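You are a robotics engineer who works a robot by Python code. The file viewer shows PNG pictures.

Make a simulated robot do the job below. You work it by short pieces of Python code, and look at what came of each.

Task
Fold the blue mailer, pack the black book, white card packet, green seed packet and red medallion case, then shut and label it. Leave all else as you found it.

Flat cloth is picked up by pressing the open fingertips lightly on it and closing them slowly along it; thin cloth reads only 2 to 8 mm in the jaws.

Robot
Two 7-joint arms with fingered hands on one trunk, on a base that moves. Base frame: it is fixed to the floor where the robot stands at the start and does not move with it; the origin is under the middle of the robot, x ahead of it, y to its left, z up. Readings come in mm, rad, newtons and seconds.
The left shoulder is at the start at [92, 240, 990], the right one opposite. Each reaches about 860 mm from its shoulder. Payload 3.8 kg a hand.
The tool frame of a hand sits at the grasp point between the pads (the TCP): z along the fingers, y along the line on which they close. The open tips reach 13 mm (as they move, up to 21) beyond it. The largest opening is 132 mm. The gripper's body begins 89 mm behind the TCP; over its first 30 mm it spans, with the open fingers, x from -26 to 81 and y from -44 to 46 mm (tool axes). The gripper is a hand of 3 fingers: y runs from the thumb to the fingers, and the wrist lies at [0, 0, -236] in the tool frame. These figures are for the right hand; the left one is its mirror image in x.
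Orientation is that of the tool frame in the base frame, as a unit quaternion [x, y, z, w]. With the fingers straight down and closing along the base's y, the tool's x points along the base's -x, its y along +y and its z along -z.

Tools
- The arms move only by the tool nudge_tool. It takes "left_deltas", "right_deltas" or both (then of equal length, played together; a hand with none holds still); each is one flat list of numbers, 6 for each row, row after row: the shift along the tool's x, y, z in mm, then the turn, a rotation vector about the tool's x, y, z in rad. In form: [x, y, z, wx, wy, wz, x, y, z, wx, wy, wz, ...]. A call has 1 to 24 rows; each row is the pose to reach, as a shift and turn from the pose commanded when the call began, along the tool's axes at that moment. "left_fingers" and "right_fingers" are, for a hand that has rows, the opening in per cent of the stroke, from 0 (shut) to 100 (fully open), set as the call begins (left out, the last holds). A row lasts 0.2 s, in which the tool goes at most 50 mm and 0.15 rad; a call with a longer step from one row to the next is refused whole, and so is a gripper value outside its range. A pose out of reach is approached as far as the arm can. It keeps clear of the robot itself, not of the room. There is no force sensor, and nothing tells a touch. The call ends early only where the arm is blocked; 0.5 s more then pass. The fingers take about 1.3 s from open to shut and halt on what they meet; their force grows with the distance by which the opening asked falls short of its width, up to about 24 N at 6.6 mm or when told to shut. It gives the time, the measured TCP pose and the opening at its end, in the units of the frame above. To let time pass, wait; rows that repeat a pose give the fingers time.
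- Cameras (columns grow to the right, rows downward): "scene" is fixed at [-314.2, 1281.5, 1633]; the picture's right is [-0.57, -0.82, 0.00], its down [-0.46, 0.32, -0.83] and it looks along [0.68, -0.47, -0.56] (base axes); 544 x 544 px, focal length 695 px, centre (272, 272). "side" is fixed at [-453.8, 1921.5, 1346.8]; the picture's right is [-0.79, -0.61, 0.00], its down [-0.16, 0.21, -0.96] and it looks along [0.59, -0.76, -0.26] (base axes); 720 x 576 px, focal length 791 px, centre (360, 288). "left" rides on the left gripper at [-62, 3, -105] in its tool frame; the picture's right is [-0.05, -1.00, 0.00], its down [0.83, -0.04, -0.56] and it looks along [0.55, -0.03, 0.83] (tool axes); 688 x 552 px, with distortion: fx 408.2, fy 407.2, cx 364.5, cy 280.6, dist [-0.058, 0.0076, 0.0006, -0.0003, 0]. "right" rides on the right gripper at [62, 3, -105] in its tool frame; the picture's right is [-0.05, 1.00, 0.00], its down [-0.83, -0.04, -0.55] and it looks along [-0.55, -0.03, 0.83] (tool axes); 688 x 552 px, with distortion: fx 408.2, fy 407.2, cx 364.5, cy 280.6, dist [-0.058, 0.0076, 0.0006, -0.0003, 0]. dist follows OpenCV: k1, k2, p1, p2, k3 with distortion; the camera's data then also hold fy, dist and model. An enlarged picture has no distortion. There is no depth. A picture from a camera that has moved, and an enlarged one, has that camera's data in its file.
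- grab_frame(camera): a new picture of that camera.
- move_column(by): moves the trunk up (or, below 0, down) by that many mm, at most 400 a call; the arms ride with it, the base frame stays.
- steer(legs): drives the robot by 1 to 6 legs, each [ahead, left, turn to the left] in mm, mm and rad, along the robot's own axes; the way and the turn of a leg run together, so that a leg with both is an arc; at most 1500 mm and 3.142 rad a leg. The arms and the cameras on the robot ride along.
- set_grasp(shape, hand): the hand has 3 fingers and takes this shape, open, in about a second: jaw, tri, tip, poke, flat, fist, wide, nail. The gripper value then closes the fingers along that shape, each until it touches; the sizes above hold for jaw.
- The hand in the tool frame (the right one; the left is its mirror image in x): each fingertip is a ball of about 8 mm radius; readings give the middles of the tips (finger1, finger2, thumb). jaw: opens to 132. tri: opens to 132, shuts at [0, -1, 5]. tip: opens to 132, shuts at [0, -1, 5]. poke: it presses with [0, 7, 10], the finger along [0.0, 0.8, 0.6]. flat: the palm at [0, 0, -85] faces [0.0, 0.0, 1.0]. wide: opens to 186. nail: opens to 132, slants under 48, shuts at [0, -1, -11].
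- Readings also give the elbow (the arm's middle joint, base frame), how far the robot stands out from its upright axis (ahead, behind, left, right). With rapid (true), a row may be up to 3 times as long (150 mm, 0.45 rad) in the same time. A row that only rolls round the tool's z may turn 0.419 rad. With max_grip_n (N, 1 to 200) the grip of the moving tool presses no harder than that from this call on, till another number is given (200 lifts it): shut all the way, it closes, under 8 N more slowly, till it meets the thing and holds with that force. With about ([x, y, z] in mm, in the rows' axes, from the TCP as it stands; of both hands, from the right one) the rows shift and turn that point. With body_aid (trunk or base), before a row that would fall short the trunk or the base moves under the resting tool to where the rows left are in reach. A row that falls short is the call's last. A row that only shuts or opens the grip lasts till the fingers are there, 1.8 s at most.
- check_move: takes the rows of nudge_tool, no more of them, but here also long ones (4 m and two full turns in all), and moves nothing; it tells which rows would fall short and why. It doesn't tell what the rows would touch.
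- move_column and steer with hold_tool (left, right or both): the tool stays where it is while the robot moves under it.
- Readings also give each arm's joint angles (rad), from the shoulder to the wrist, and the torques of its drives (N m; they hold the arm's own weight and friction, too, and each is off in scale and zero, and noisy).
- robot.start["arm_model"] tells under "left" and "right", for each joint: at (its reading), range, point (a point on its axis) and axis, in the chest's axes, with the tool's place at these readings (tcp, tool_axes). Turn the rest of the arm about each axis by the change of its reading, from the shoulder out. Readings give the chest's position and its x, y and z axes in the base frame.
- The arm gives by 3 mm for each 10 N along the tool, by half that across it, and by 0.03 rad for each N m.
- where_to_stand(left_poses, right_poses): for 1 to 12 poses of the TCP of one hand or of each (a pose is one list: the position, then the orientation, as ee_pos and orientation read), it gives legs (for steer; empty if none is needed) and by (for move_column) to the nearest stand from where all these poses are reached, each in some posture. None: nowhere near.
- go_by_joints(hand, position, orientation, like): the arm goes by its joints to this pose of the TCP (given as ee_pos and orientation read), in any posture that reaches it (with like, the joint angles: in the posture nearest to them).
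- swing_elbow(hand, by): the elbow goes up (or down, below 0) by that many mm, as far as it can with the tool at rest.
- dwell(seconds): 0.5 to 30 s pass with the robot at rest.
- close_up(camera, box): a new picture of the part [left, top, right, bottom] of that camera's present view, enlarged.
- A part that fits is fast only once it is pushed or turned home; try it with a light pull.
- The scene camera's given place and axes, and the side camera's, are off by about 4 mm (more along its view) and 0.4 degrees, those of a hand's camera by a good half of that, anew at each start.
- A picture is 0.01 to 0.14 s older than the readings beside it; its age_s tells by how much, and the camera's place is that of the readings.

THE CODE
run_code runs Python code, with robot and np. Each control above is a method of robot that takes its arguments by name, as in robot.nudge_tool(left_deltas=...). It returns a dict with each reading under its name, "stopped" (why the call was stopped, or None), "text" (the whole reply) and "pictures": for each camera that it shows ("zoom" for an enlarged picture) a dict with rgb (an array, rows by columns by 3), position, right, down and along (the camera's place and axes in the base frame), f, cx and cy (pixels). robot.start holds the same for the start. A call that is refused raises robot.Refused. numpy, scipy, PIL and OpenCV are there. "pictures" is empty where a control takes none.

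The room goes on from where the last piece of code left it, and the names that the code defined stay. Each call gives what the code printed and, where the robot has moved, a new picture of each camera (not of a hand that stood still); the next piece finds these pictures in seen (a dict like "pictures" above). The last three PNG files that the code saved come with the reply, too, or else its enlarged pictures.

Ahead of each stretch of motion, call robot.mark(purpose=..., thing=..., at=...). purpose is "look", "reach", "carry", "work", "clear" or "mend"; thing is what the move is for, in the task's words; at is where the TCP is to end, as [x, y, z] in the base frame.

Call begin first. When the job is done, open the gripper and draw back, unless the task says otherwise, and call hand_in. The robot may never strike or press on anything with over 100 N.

Request:
begin()

```text
The code runs in /workdir/runs/start0.
clock: 0.0
left_ee_pos: [392.4, 423.1, 957.4]
left_orientation: [-0.001, 1.0, 0.001, -0.001]
left_grip_width: 132.1
left_shape: jaw
left_fingertips: [[-12.2, 73.9, 5.3], [12.3, 74.0, 5.4], [0.4, -74.6, 4.2]]
left_joint angles: [1.051, 2.299, -0.346, 1.913, -0.913, 1.539, -1.234]
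left_joint torques: [4.02, 6.71, 4.69, -1.58, 0.0, -0.13, -0.04]
left_elbow: [104.1, 498.1, 1184.6]
right_ee_pos: [431.1, 78.7, 961.9]
right_orientation: [0.001, 1.0, 0.0, 0.0]
right_grip_width: 132.1
right_shape: jaw
right_fingertips: [[11.8, 74.1, 5.0], [-11.6, 73.8, 5.0], [-0.2, -75.5, 3.7]]
right_joint angles: [2.272, 0.443, -0.901, 1.513, 1.703, -2.011, 0.058]
right_joint torques: [13.06, 4.16, 6.56, -0.04, -0.09, 0.04, -0.09]
right_elbow: [418.1, -190.0, 1067.1]
trunk travel left (down, up): [-300.0, 182.0]
robot x, y, heading: [-1.2, 0.1, -0.001]
stands out: [494.0, 289.0, 575.0, 301.0]
chest position: [55.2, 0.5, 1002.3]
chest axes: [[0.8433, 0.0, -0.5375], [0.0, 1.0, 0.0], [0.5375, 0.0, 0.8433]]
at 0 s; pictures: scene, right, left, side
```

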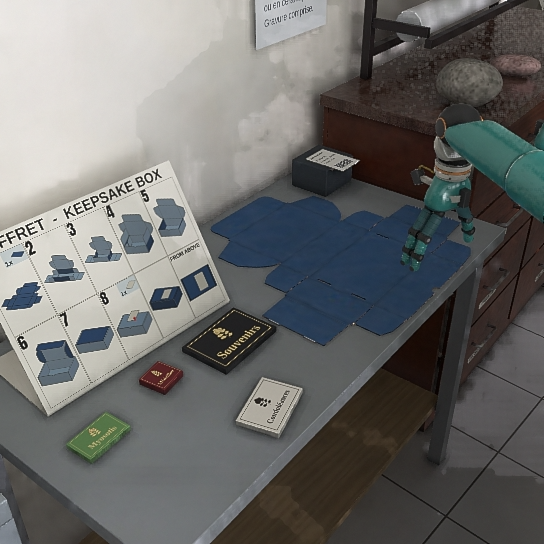

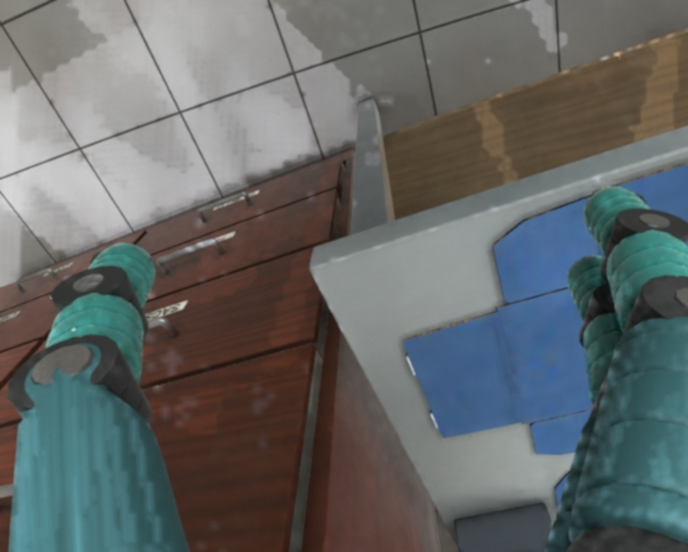

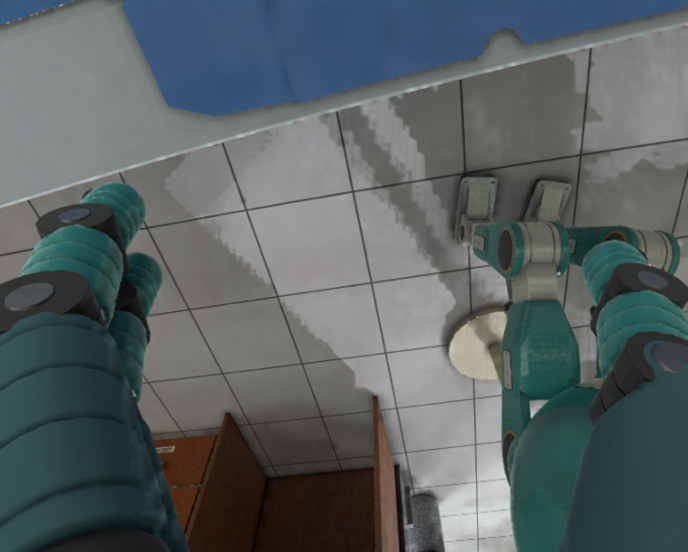

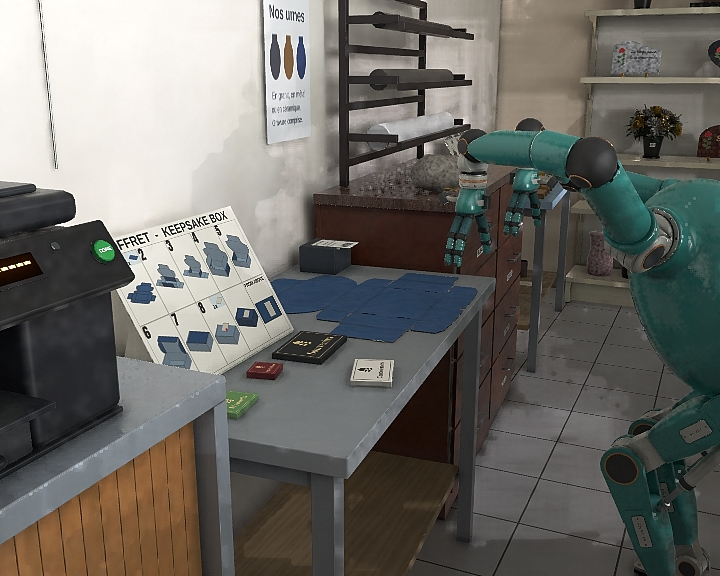

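```python
from PIL import Image
import cv2, os
print(robot.start.keys())
print(robot.start['arm_model'])
def save(p,name,scale=1):
    im=Image.fromarray(p['rgb'])
    if scale!=1: im=im.resize((int(im.width*scale),int(im.height*scale)),Image.LANCZOS)
    im.save(name)
r=robot.close_up(camera='scene',box=[0,150,240,420]); save(r['pictures']['zoom'],'a.png'); print(r['text'])
print({k:v for k,v in r['pictures']['zoom'].items() if k!='rgb'}, r['pictures']['zoom']['rgb'].shape)
r=robot.close_up(camera='scene',box=[200,130,490,360]); save(r['pictures']['zoom'],'b.png')
r=robot.close_up(camera='side',box=[110,200,300,380]); save(r['pictures']['zoom'],'c.png')
```

```text
dict_keys(['stopped', 'text', 'clock', 'left_ee_pos', 'left_orientation', 'left_grip_width', 'left_shape', 'left_fingertips', 'left_joint angles', 'left_joint torques', 'left_elbow', 'right_ee_pos', 'right_orientation', 'right_grip_width', 'right_shape', 'right_fingertips', 'right_joint angles', 'right_joint torques', 'right_elbow', 'trunk travel left (down, up)', 'robot x, y, heading', 'stands out', 'chest position', 'chest axes', 'pictures', 'arm_model'])
{'left': {'at': [1.05156, 2.29912, -0.34505, 1.91306, -0.91281, 1.53921, -1.23447], 'range': [[-1.15192, 2.96706], [-0.40143, 2.56563], [-2.56563, 2.56563], [0.03491, 2.51327], [-2.86234, 2.86234], [-2.00713, 2.00713], [-3.00197, 3.00197]], 'point': [[20.0, 173.9, 0.0], [37.7, 239.9, 9.8], [2.8, 318.0, 54.9], [-56.8, 498.6, 180.0], [17.8, 489.1, 245.4], [182.2, 422.4, 342.7], [211.8, 422.4, 296.3]], 'axis': [[0.0, -0.9553, -0.2955], [0.4962, -0.2566, 0.8294], [0.3606, -0.8081, -0.4657], [0.5753, 0.5858, -0.5709], [-0.8126, 0.3296, -0.4807], [0.2779, 0.944, 0.1776], [-0.5377, -0.0003, 0.8432]], 'slides': [False, False, False, False, False, False, False], 'tcp':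 [309.3, 422.4, 143.4], 'tool_axes': [[-0.8432, -0.0002, -0.5377], [-0.0004, 1.0, 0.0001], [0.5377, 0.0003, -0.8432]]}, 'right': {'at': [2.27172, 0.44349, -0.89972, 1.5125, 1.70309, -2.0101, 0.0576], 'range': [[-1.15192, 2.96706], [-0.40143, 2.56563], [-2.56563, 2.56563], [0.03491, 2.51327], [-2.86234, 2.86234], [-2.00713, 2.00713], [-3.00197, 3.00197]], 'point': [[20.0, -173.9, 0.0], [35.6, -233.0, 32.1], [108.8, -228.0, 95.1], [270.1, -189.5, 251.0], [267.2, -103.5, 301.3], [212.4, 79.4, 368.3], [242.0, 79.4, 321.9]], 'axis': [[0.0, -0.9553, 0.2955], [0.6449, -0.2259, -0.7301], [0.7564, 0.052, 0.652], [-0.573, -0.428, 0.6989], [-0.2708, 0.9038, 0.3315], [0.8424, 0.0558, 0.536], [0.5369, -0.0002, -0.8437]], 'slides': [False, False, False, False, False, False, False], 'tcp': [339.3, 79.3, 169.0], 'tool_axes': [[-0.8437, 0.0018, -0.5369], [0.0017, 1.0, 0.0008], [0.5369, -0.0002, -0.8437]]}}
2.01 times; it has an f, cx and cy of its own
{'position': array([-314.2, 1281.5, 1633. ]), 'right': array([-0.5727, -0.8198,  0.    ]), 'down': array([-0.462 ,  0.3227, -0.8261]), 'along': array([ 0.6772, -0.4731, -0.5635]), 'f': 1400.0, 'cx': 548.0, 'cy': 245.8, 'age_s': 0.099} (544, 544, 3)
at 0 s; pictures: a.png, b.png, c.png
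```

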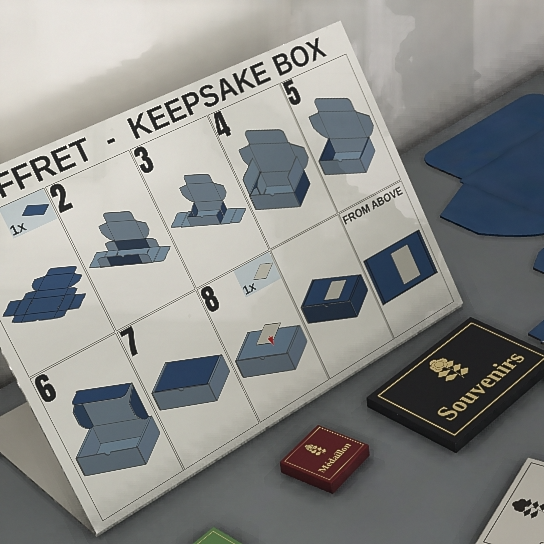

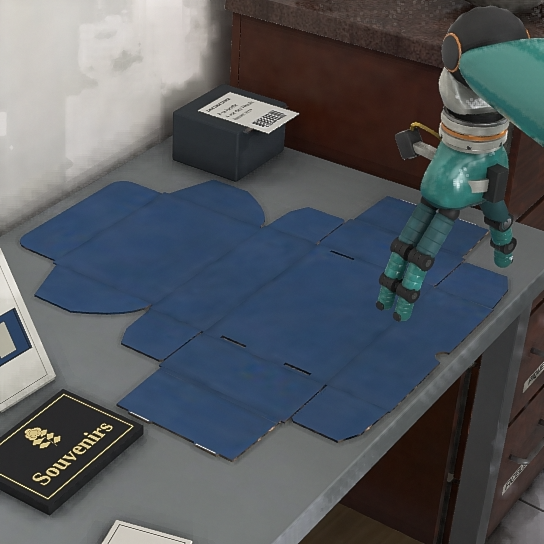

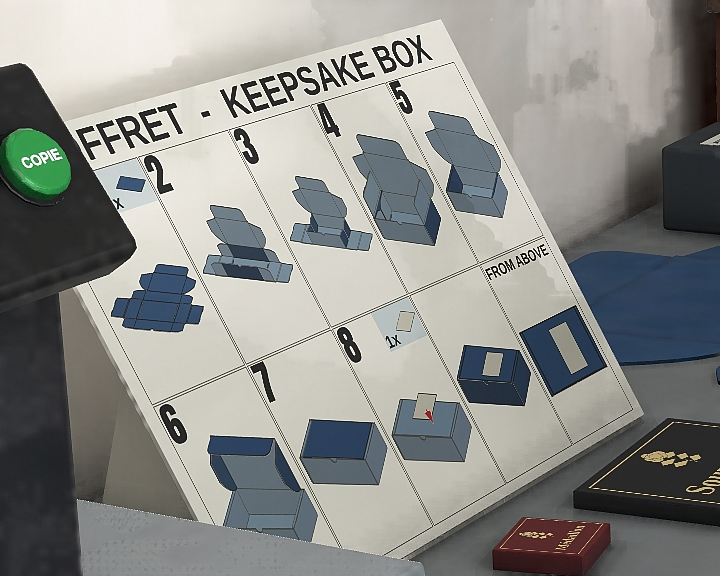

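```python
def zoom(cam,box,name,scale=1):
    r=robot.close_up(camera=cam,box=box); p=r['pictures']['zoom']; save(p,name,scale); return p
p=zoom('scene',[0,225,90,315],'a.png',1.8)
p=zoom('scene',[70,205,160,295],'b.png',1.8)
p=zoom('scene',[115,175,205,265],'c.png',1.8)
```

```text
at 0 s; pictures: a.png, b.png, c.png
```

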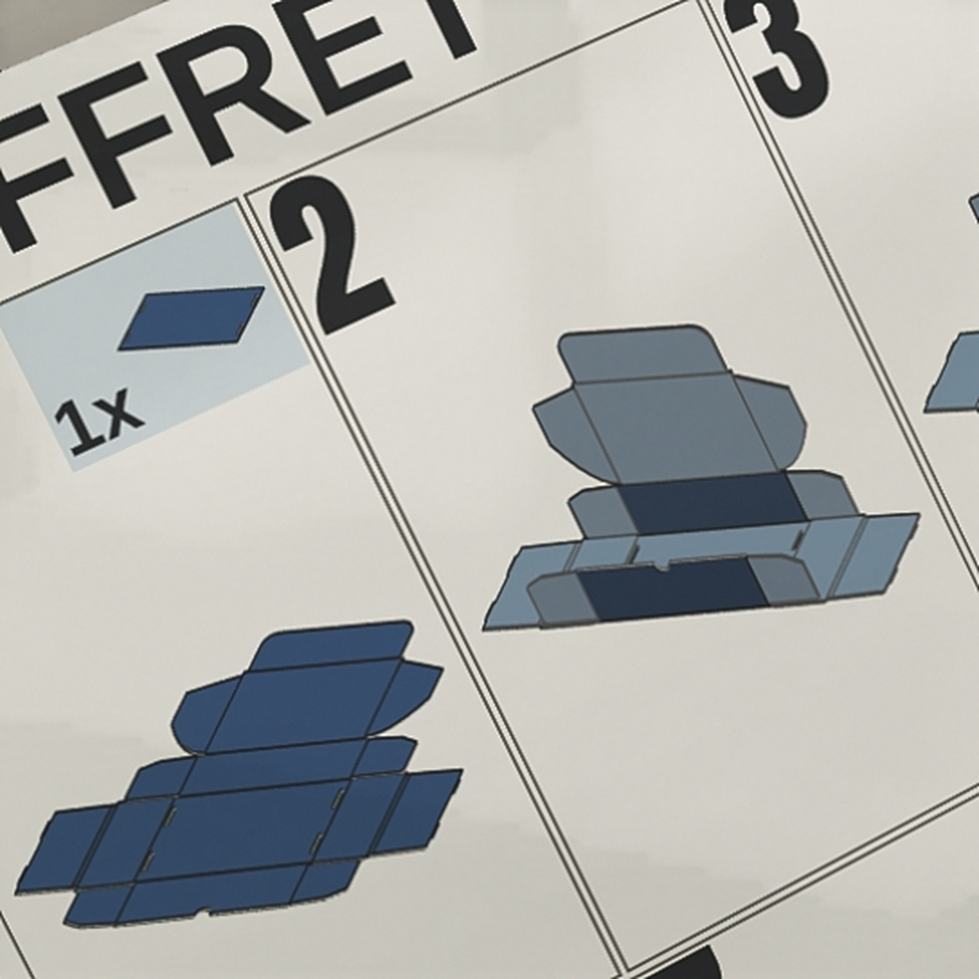

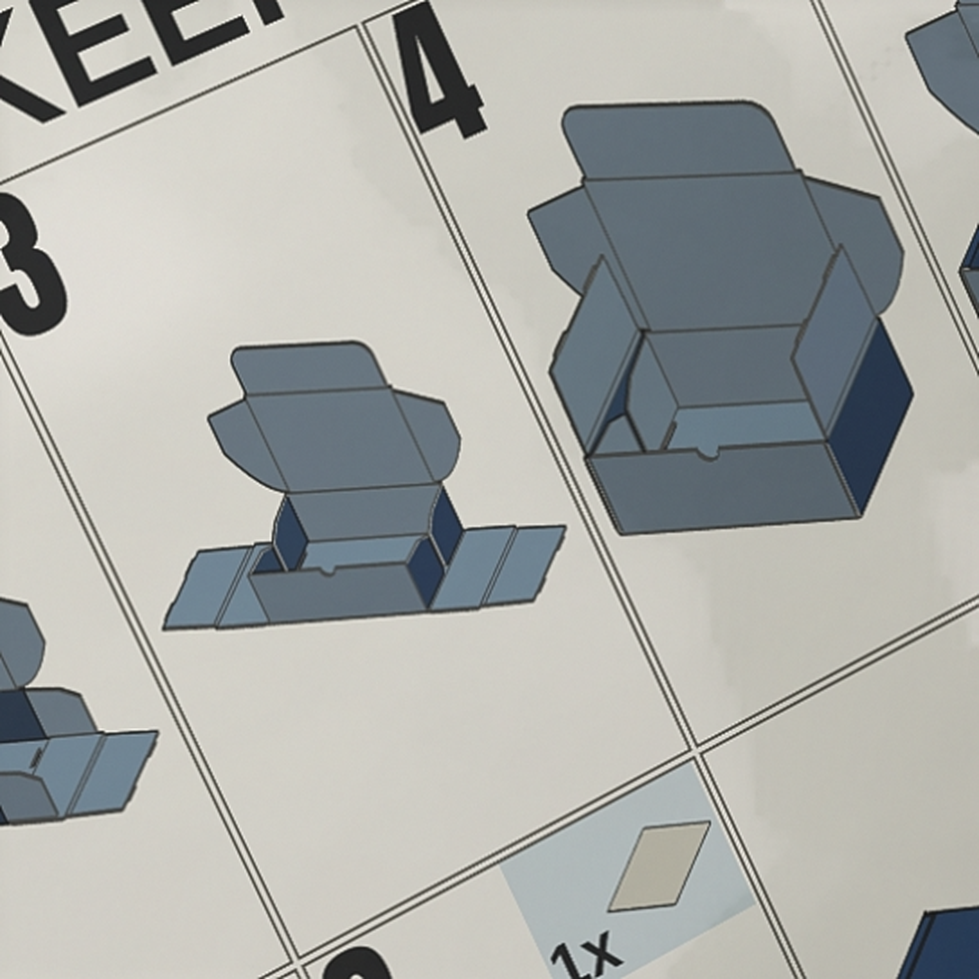

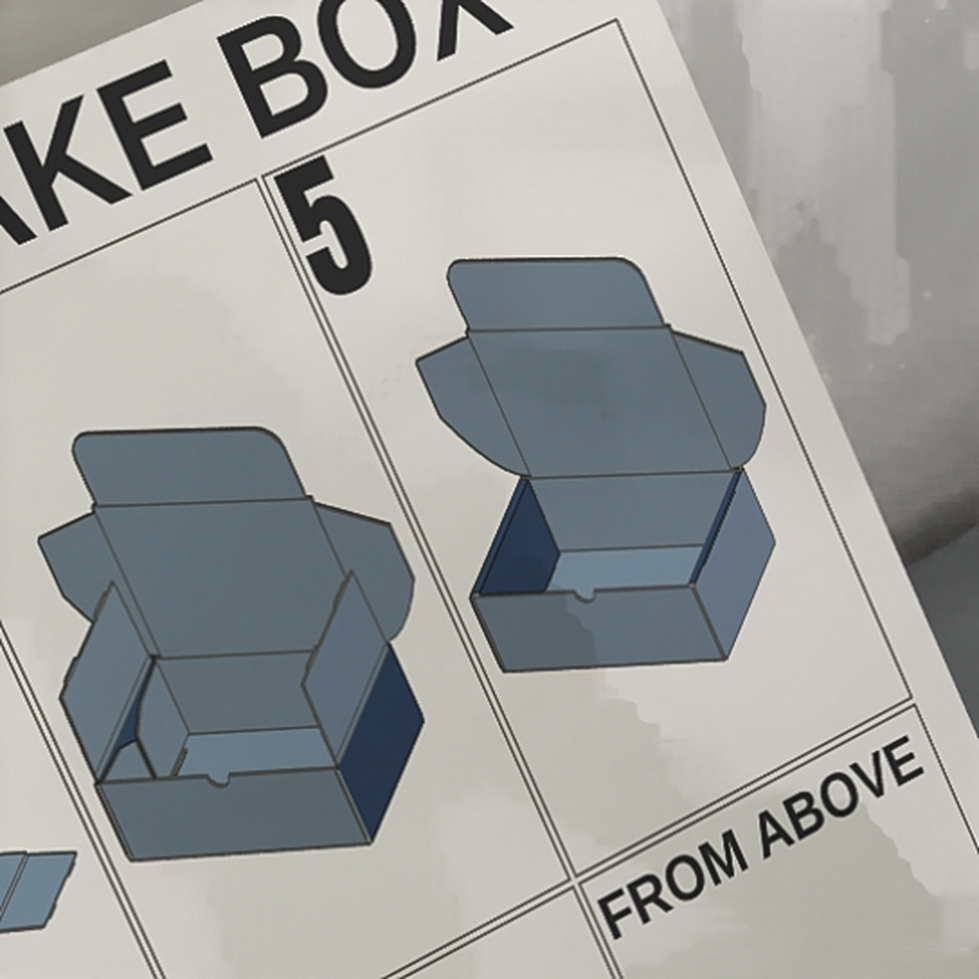

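```python
p=zoom('scene',[20,305,120,405],'a.png',1.8)
p=zoom('scene',[95,265,185,355],'b.png',1.8)
p=zoom('scene',[140,240,230,330],'c.png',1.8)
```

```text
at 0 s; pictures: a.png, b.png, c.png
```

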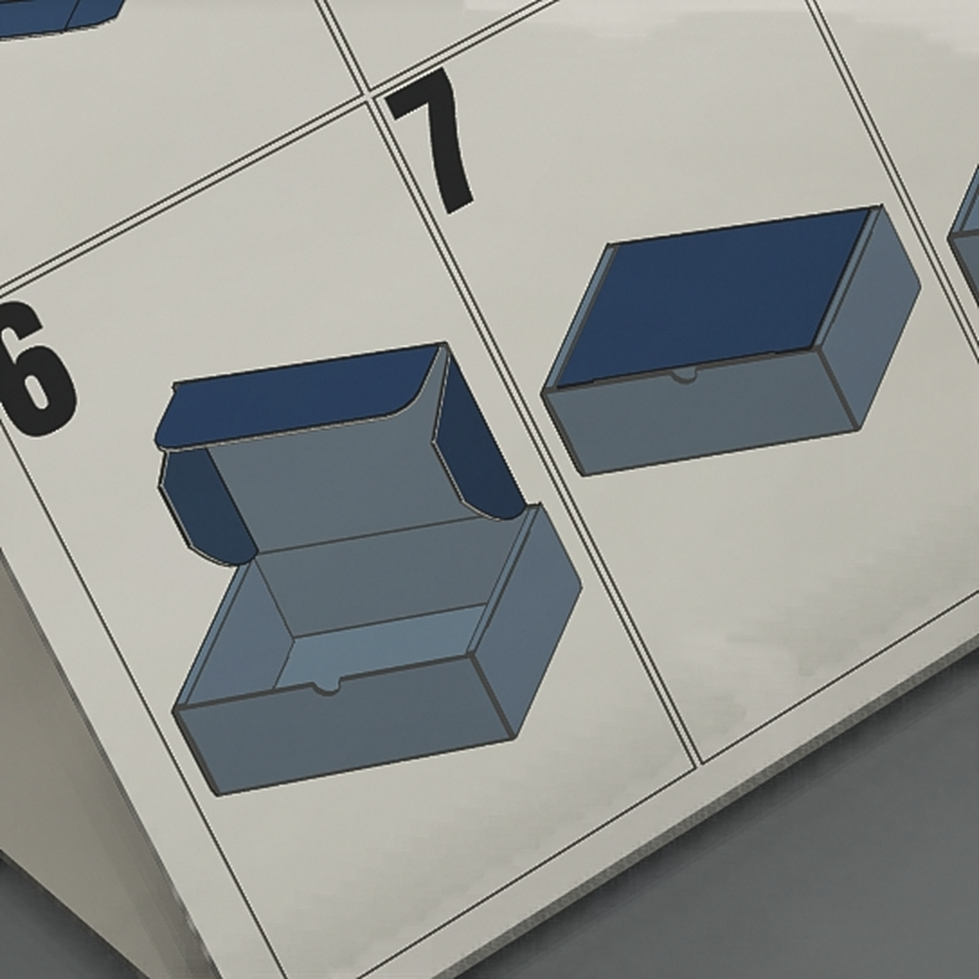

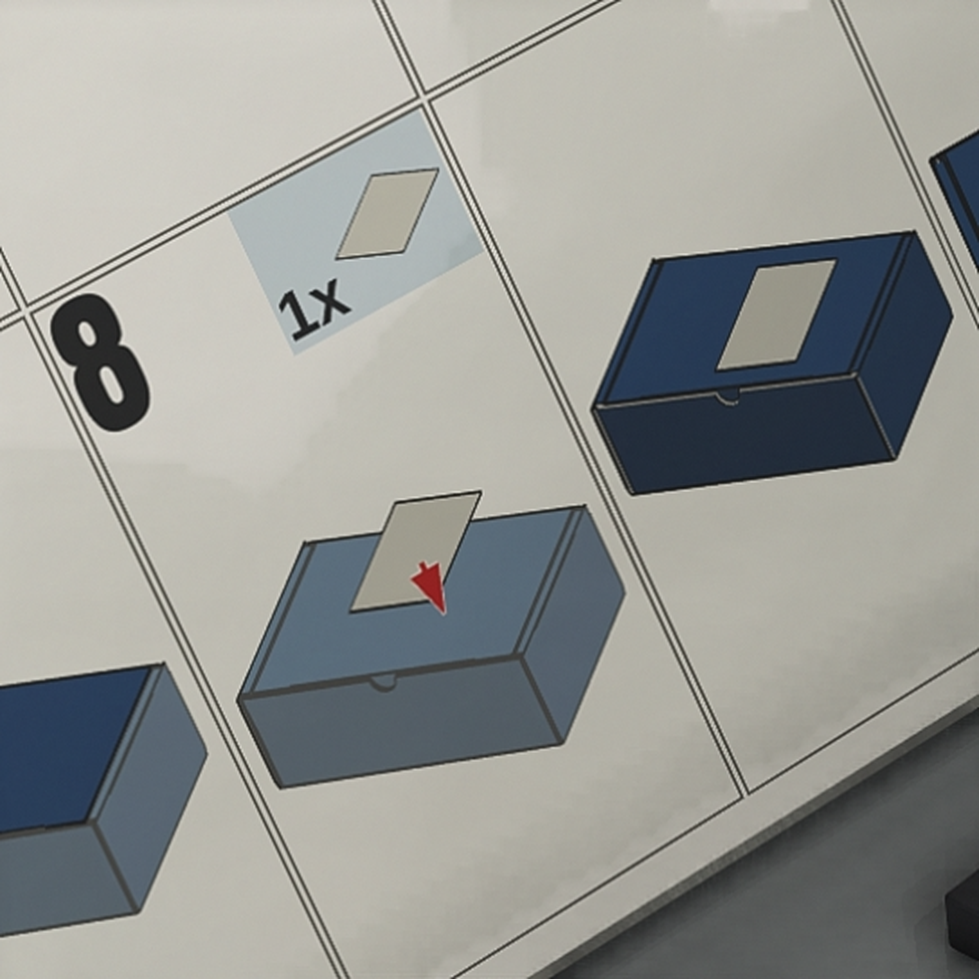

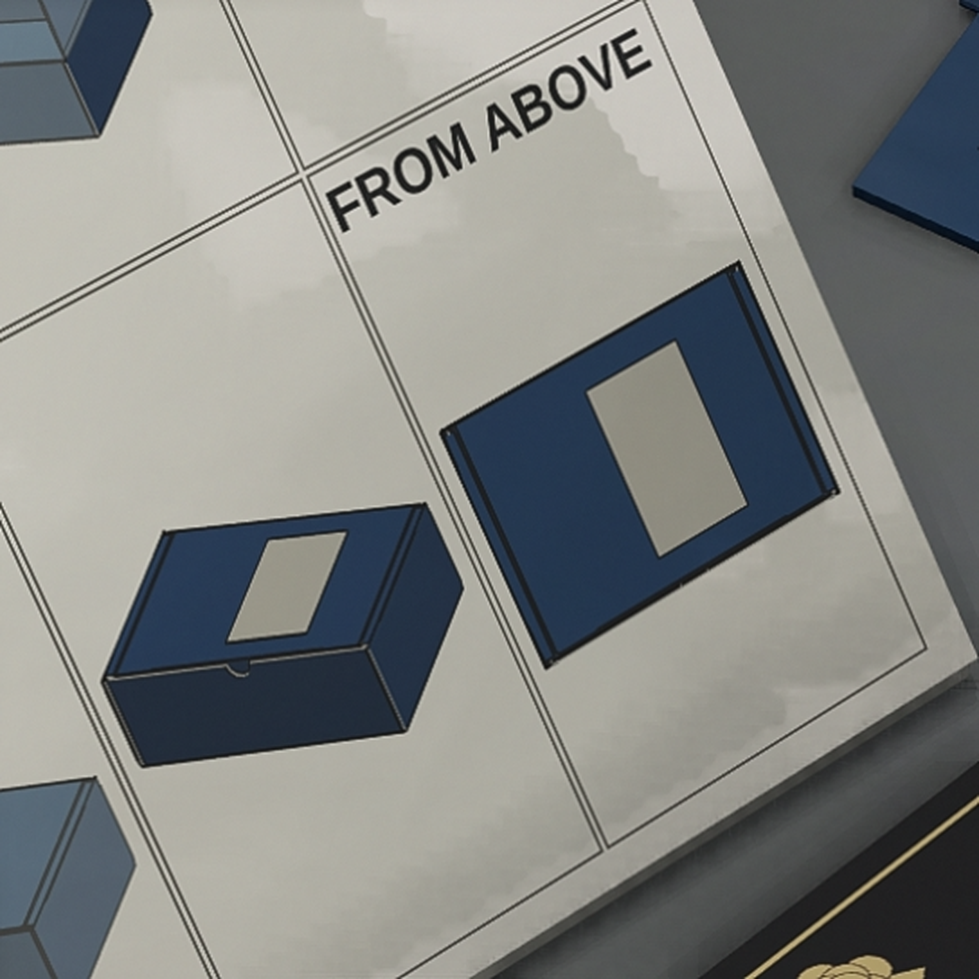

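```python
import pickle
from scipy.spatial.transform import Rotation as Rot
def ray(p,u,v):
    if 'dist' in p and p['dist'] is not None:
        K=np.array([[p['f'],0,p['cx']],[0,p.get('fy',p['f']),p['cy']],[0,0,1]])
        xy=cv2.undistortPoints(np.array([[[u,v]]],float),K,np.array(p['dist'],float))[0,0]
        x,y=xy
    else:
        x=(u-p['cx'])/p['f']; y=(v-p['cy'])/p.get('fy',p['f'])
    d=np.array(p['right'])*x+np.array(p['down'])*y+np.array(p['along'])
    return np.array(p['position'],float), d/np.linalg.norm(d)
def onz(p,u,v,z):
    o,d=ray(p,u,v); return o+d*(z-o[2])/d[2]
def proj(p,P):
    P=np.atleast_2d(np.array(P,float))-np.array(p['position'])
    X=P@np.array(p['right']);Y=P@np.array(p['down']);Z=P@np.array(p['along'])
    x=X/Z;y=Y/Z
    if 'dist' in p and p['dist'] is not None:
        k1,k2,p1,p2,k3=p['dist']; r2=x*x+y*y
        c=1+k1*r2+k2*r2**2+k3*r2**3
        x,y=x*c+2*p1*x*y+p2*(r2+2*x*x), y*c+p1*(r2+2*y*y)+2*p2*x*y
    return np.stack([x*p['f']+p['cx'],y*p.get('fy',p['f'])+p['cy']],-1)
def tri(obs):
    A=np.zeros((3,3));b=np.zeros(3);R=[]
    for p,u,v in obs:
        o,d=ray(p,u,v);M=np.eye(3)-np.outer(d,d);A+=M;b+=M@o;R.append((o,M))
    X=np.linalg.solve(A,b)
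    return X,[round(float(np.linalg.norm(M@(X-o))),1) for o,M in R]
S0=robot.start['pictures']
for k,p in S0.items(): print(k,{a:b for a,b in p.items() if a!='rgb'})
zs1=zoom('scene',[330,190,520,380],'a.png',2)
zd1=zoom('side',[320,250,510,400],'b.png',1.5)
save(S0['right'],'c.png',1.5)
```

```text
scene {'position': array([-314.2, 1281.5, 1633. ]), 'right': array([-0.5727, -0.8198,  0.    ]), 'down': array([-0.462 ,  0.3227, -0.8261]), 'along': array([ 0.6772, -0.4731, -0.5635]), 'f': 694.8, 'cx': 272.0, 'cy': 272.0, 'age_s': 0.099}
right {'position': array([ 370.5,   84.2, 1067.4]), 'right': array([5.460e-02, 9.986e-01, 5.000e-04]), 'down': array([ 0.8307, -0.0457,  0.5548]), 'along': array([ 0.554 , -0.0299, -0.832 ]), 'f': 408.2, 'cx': 364.5, 'cy': 280.6, 'fy': 407.2, 'dist': array([-0.058 ,  0.0076,  0.0006, -0.0003,  0.    ]), 'model': 'radial', 'age_s': 0.044}
left {'position': array([ 455.3,  425.1, 1061.2]), 'right': array([ 5.140e-02, -9.986e-01, -9.000e-04]), 'down': array([-0.8313, -0.0433,  0.5541]), 'along': array([-0.5534, -0.0277, -0.8324]), 'f': 408.2, 'cx': 364.5, 'cy': 280.6, 'fy': 407.2, 'dist': array([-0.058 ,  0.0076,  0.0006, -0.0003,  0.    ]), 'model': 'radial', 'age_s': 0.033}
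side {'position': array([-453.8, 1921.5, 1346.8]), 'right': array([-0.7908, -0.6121,  0.    ]), 'down': array([-0.1618,  0.209 , -0.9645]), 'along': array([ 0.5904, -0.7626, -0.2642]), 'f': 791.3, 'cx': 360.0, 'cy': 288.0, 'age_s': 0.093}
at 0 s; pictures: a.png, b.png, c.png
```

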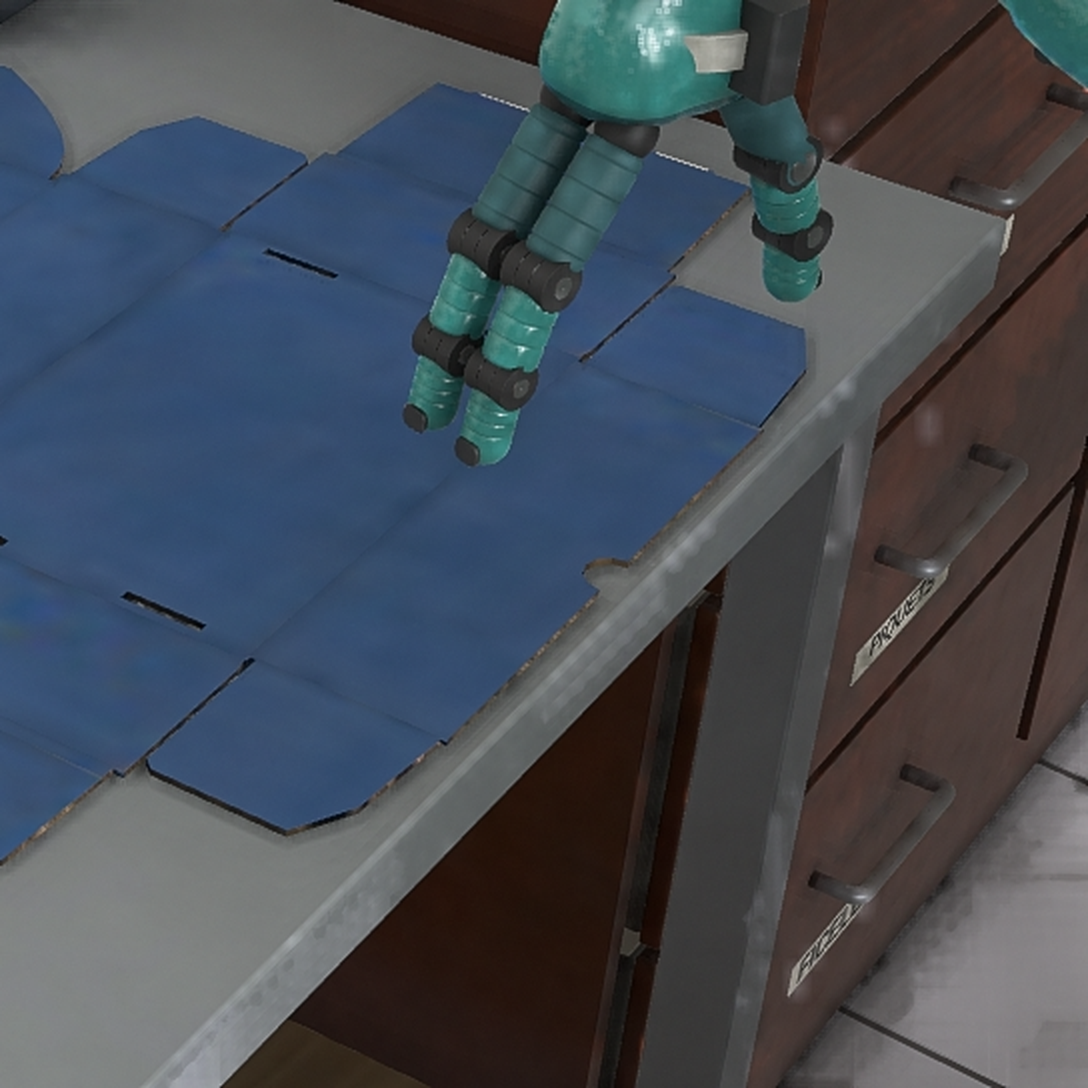

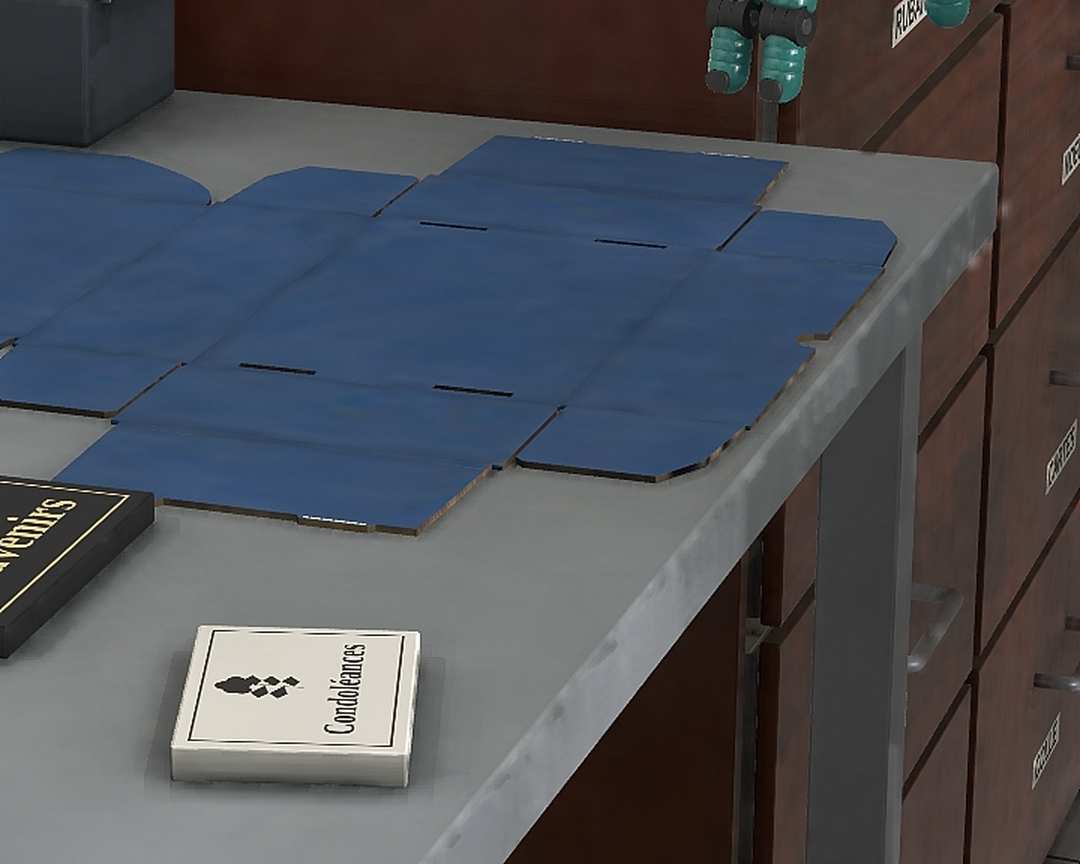

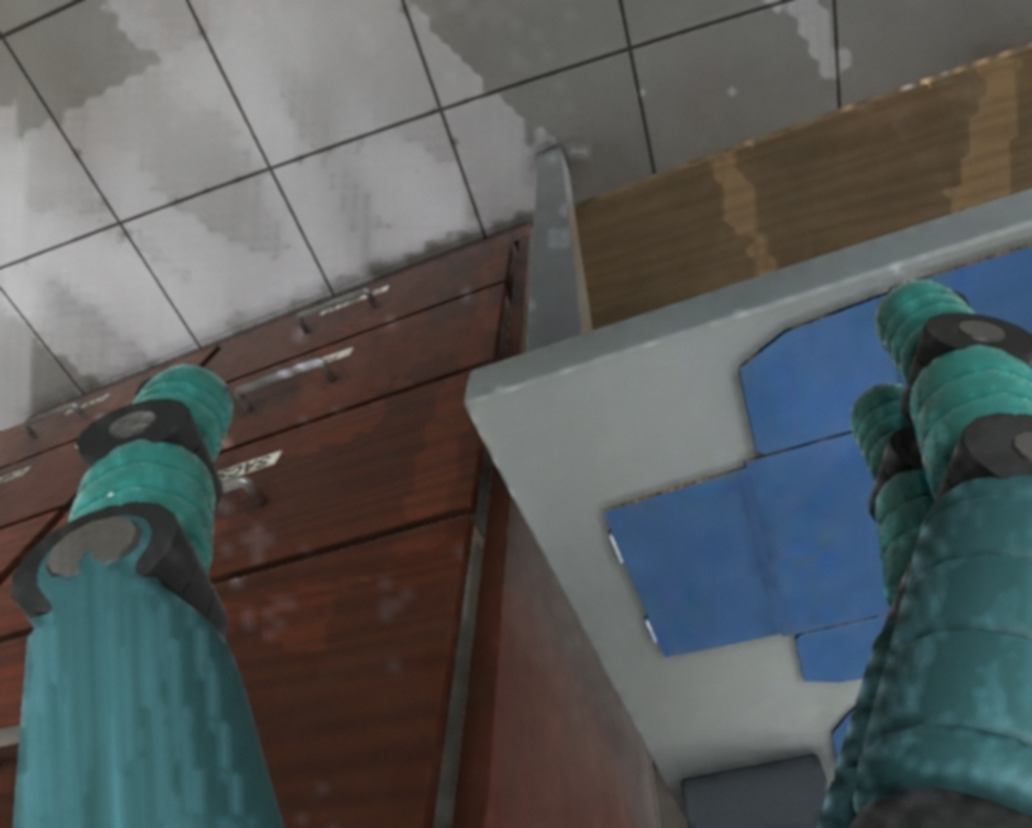

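```python
R_,L_=S0['right'],S0['left']
print(tri([(zs1,750/2,186/2),(zd1,787/1.5,162/1.5),(R_,607/1.5,511/1.5)]))
print(tri([(zs1,438/2,84/2),(zd1,497/1.5,136/1.5),(R_,665/1.5,656/1.5)]))
print(tri([(zs1,804/2,329/2),(zd1,882/1.5,221/1.5),(R_,741/1.5,369/1.5)]))
print(tri([(zs1,286/2,829/2),(zd1,656/1.5,477/1.5),(L_,169,106)]))
print(tri([(zs1,286/2,829/2),(zd1,656/1.5,477/1.5)]))
print(tri([(zs1,286/2,829/2),(L_,169,106)]))
print(tri([(zs1,750/2,186/2),(R_,607/1.5,511/1.5)]))
print(tri([(zs1,750/2,186/2),(zd1,787/1.5,162/1.5)]))
for h in ['left','right']:
    P=np.array(robot.start[h+'_ee_pos']);Rm=Rot.from_quat(robot.start[h+'_orientation']).as_matrix()
    T=np.array(robot.start[h+'_fingertips'])@Rm.T+P
    print(h,T.round(1),(proj(zs1,T)*2).round(0),(proj(zd1,T)*1.5).round(0),proj(S0[h],T).round(0))
```

```text
(array([605.19489894, 104.27632036, 805.17701828]), [9.6, 7.0, 3.1])
(array([744.74815832, 145.62064507, 804.12083533]), [9.4, 7.2, 3.0])
(array([516.69786906, 169.7410807 , 804.74336333]), [9.0, 6.2, 3.2])
(array([403.61253172, 539.95074221, 802.1891905 ]), [6.4, 5.5, 1.0])
(array([407.04540534, 534.72382985, 798.73176971]), [5.8, 5.8])
(array([401.08382259, 538.87626812, 801.50932703]), [3.6, 3.6])
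(array([597.30062074, 104.61051114, 810.29884416]), [5.2, 5.2])
(array([613.68969769,  89.41987044, 797.37072474]), [7.8, 7.8])
left [[404.4 497.  952.2]
 [379.9 497.1 952.2]
 [392.1 348.5 953.1]] [[410. 397.]
 [465. 433.]
 [768. 269.]] [[739.  73.]
 [796.  83.]
 [960.   8.]] [[111. 209.]
 [132. 278.]
 [596. 268.]]
right [[419.4 152.8 956.9]
 [442.8 152.5 956.9]
 [431.1   3.2 958.2]] [[1091.   62.]
 [1039.   36.]
 [1327.  -63.]] [[1124.  -87.]
 [1076.  -93.]
 [1249. -143.]] [[607. 200.]
 [587. 267.]
 [120. 260.]]
at 0 s; pictures: none, as the robot has not moved
```

```python
def tiles(cam,x0,y0,x1,y1,n,asp=1.0):
    out=[]
    w=n;h=n*asp
    ys=np.arange(y0,y1,h*0.9);xs=np.arange(x0,x1,w*0.9)
    W,H=(544,544) if cam=='scene' else (720,576)
    for y in ys:
        for x in xs:
            x=min(x,W-w);y_=min(y,H-h)
            out.append(robot.close_up(camera=cam,box=[float(x),float(y_),float(x+w),float(y_+h)])['pictures']['zoom'])
    return out
T0=tiles('scene',40,130,500,470,110)
T0s=tiles('side',200,225,500,430,120,0.8)
print(len(T0),len(T0s))
def ortho(ps,O,ex,ey,w,h,s,z):
    # image: col along ex, row along ey
    jj,ii=np.meshgrid(np.arange(int(w*s))+.5,np.arange(int(h*s))+.5)
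    P=np.array([O[0],O[1],z])+jj[...,None]/s*np.array(ex)+ii[...,None]/s*np.array(ey)
    out=np.zeros(P.shape,np.uint8);best=np.full(P.shape[:2],-1e9)
    for p in ps:
        uv=proj(p,P.reshape(-1,3)).reshape(P.shape[0],P.shape[1],2).astype(np.float32)
        H,W=p['rgb'].shape[:2]
        m=np.minimum(np.minimum(uv[...,0],W-uv[...,0]),np.minimum(uv[...,1],H-uv[...,1]))
        Z=(P-np.array(p['position']))@np.array(p['along'])
        im=cv2.remap(p['rgb'],uv[...,0]-.5,uv[...,1]-.5,cv2.INTER_LINEAR)
        k=(m>best)&(m>0)&(Z>0);out[k]=im[k];best[k]=m[k]
    return out
im=ortho(T0,[1100,1100],[0,-1,0],[-1,0,0],1100,950,1.0,804)
im=im.copy()
for y in range(0,1101,100):
    cv2.line(im,(1100-y,0),(1100-y,950),(255,255,0),1);cv2.putText(im,str(y),(1100-y+2,12),0,0.4,(255,0,0),1)
for x in range(200,1101,100):
    cv2.line(im,(0,1100-x),(1100,1100-x),(255,255,0),1);cv2.putText(im,str(x),(2,1100-x-2),0,0.4,(255,0,0),1)
Image.fromarray(im).save('a.png')
```

```text
20 9
at 0 s; pictures: a.png
```

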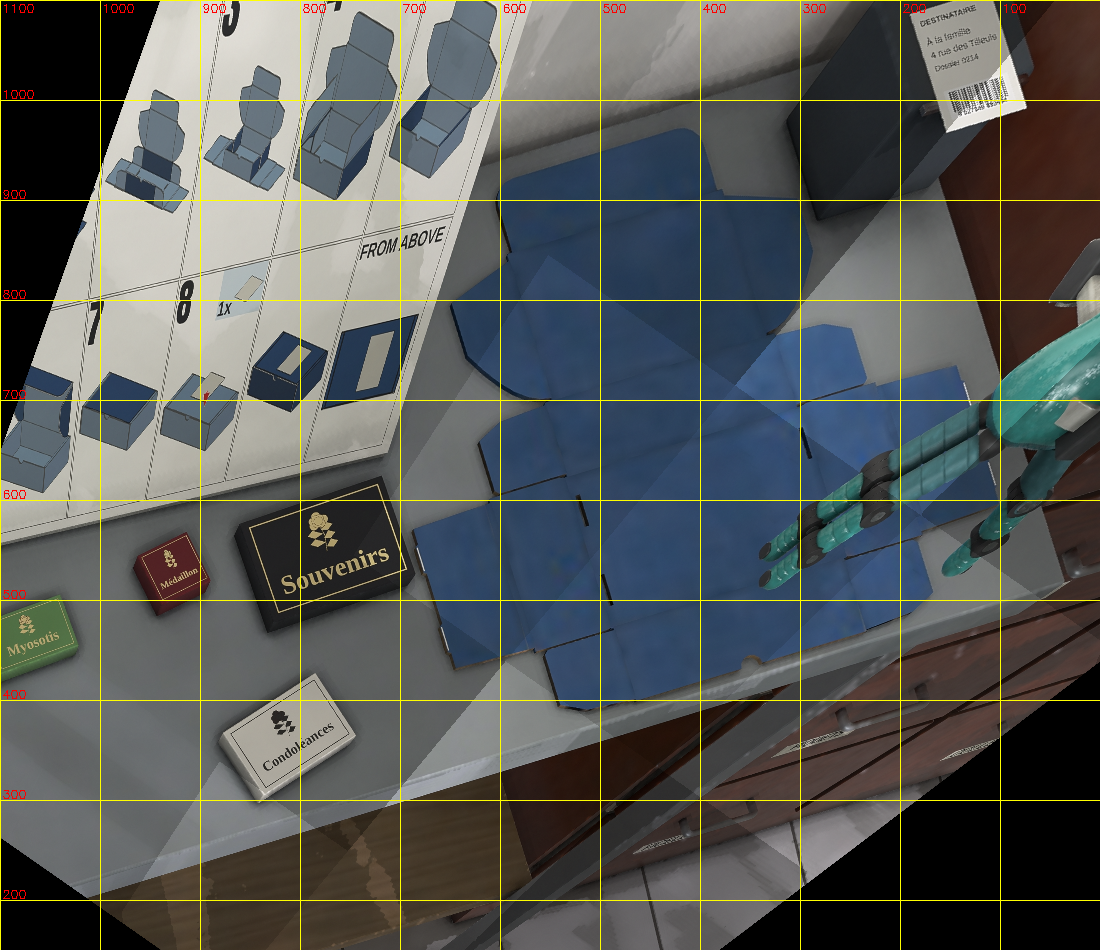

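```python
def grid(p,name,scale=2,step=50,marks=None):
    im=cv2.resize(p['rgb'],None,fx=scale,fy=scale,interpolation=cv2.INTER_CUBIC)
    if marks is not None:
        for q in proj(p,marks)*scale:
            cv2.drawMarker(im,(int(round(q[0]-.5)),int(round(q[1]-.5))),(255,0,0),cv2.MARKER_CROSS,10,1)
    Image.fromarray(im).save(name)
def tips(r,h):
    P=np.array(r[h+'_ee_pos']);Rm=Rot.from_quat(r[h+'_orientation']).as_matrix()
    return np.array(r[h+'_fingertips'])@Rm.T+P
TT=np.vstack([tips(robot.start,'left'),tips(robot.start,'right')])
za=robot.close_up(camera='scene',box=[392,195,482,285])['pictures']['zoom'];grid(za,'a.png',2,marks=TT)
zb=robot.close_up(camera='side',box=[435,190,555,286])['pictures']['zoom'];grid(zb,'b.png',1.5,marks=TT)
```

```text
at 0 s; pictures: a.png, b.png
```

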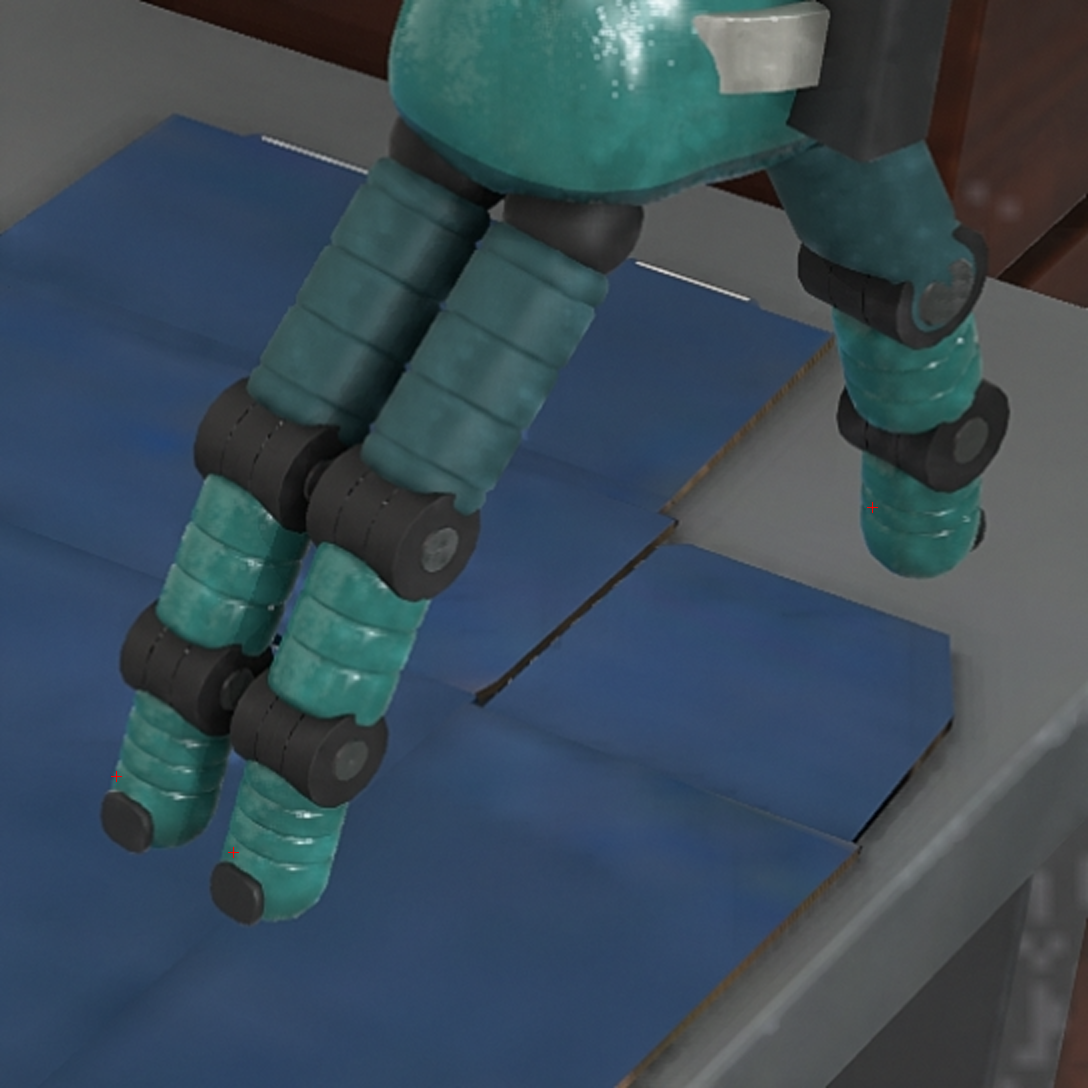

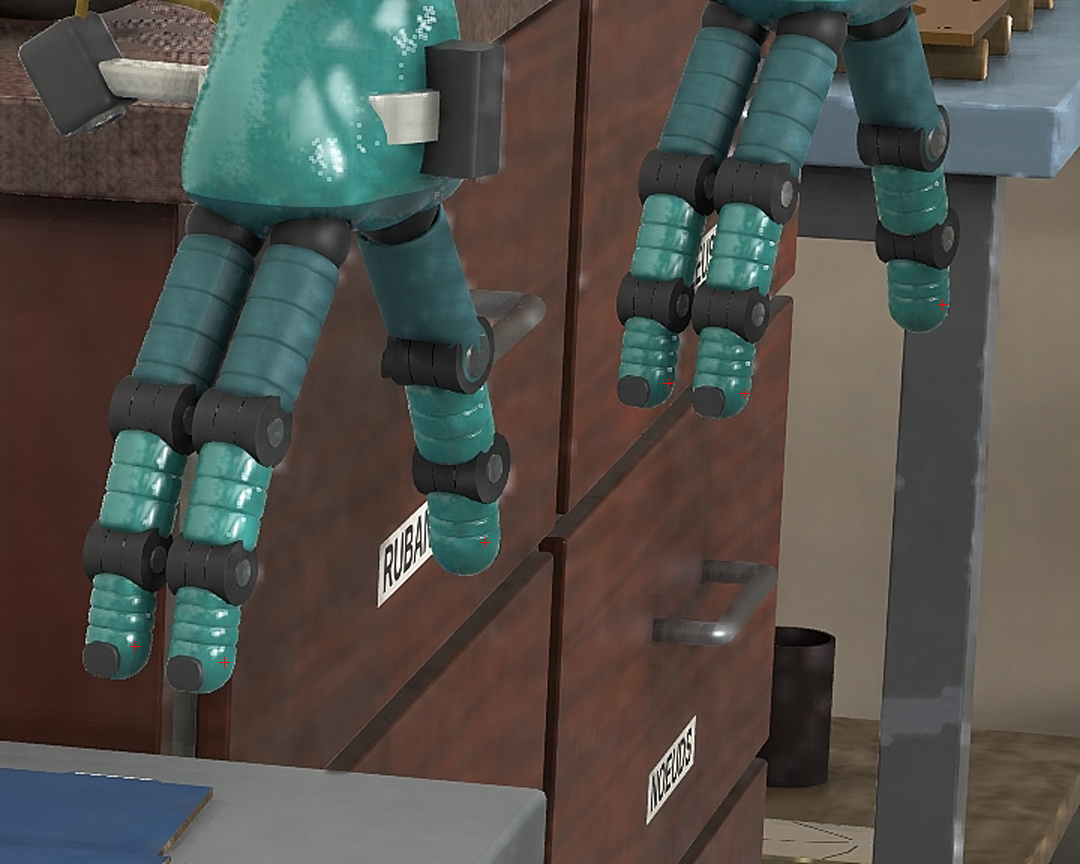

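```python
zr=robot.close_up(camera='right',box=[380,170,688,470])['pictures']['zoom'];grid(zr,'a.png',1.6,marks=TT[3:])
zl=robot.close_up(camera='left',box=[0,0,330,300])['pictures']['zoom'];grid(zl,'b.png',1.6,marks=TT[:3])
zl2=robot.close_up(camera='left',box=[330,0,688,320])['pictures']['zoom'];grid(zl2,'c.png',1.6,marks=TT[:3])
print({a:b for a,b in zr.items() if a!='rgb'},zr['rgb'].shape)
print({a:b for a,b in zl.items() if a!='rgb'},zl['rgb'].shape)
```

```text
{'position': array([ 370.5,   84.2, 1067.4]), 'right': array([5.460e-02, 9.986e-01, 5.000e-04]), 'down': array([ 0.8307, -0.0457,  0.5548]), 'along': array([ 0.554 , -0.0299, -0.832 ]), 'f': 710.5, 'cx': 34.9, 'cy': 201.3, 'age_s': 0.044} (548, 688, 3)
{'position': array([ 455.3,  425.1, 1061.2]), 'right': array([ 5.140e-02, -9.986e-01, -9.000e-04]), 'down': array([-0.8313, -0.0433,  0.5541]), 'along': array([-0.5534, -0.0277, -0.8324]), 'f': 693.0, 'cx': 665.7, 'cy': 513.5, 'age_s': 0.033} (548, 688, 3)
at 0 s; pictures: a.png, b.png, c.png
```

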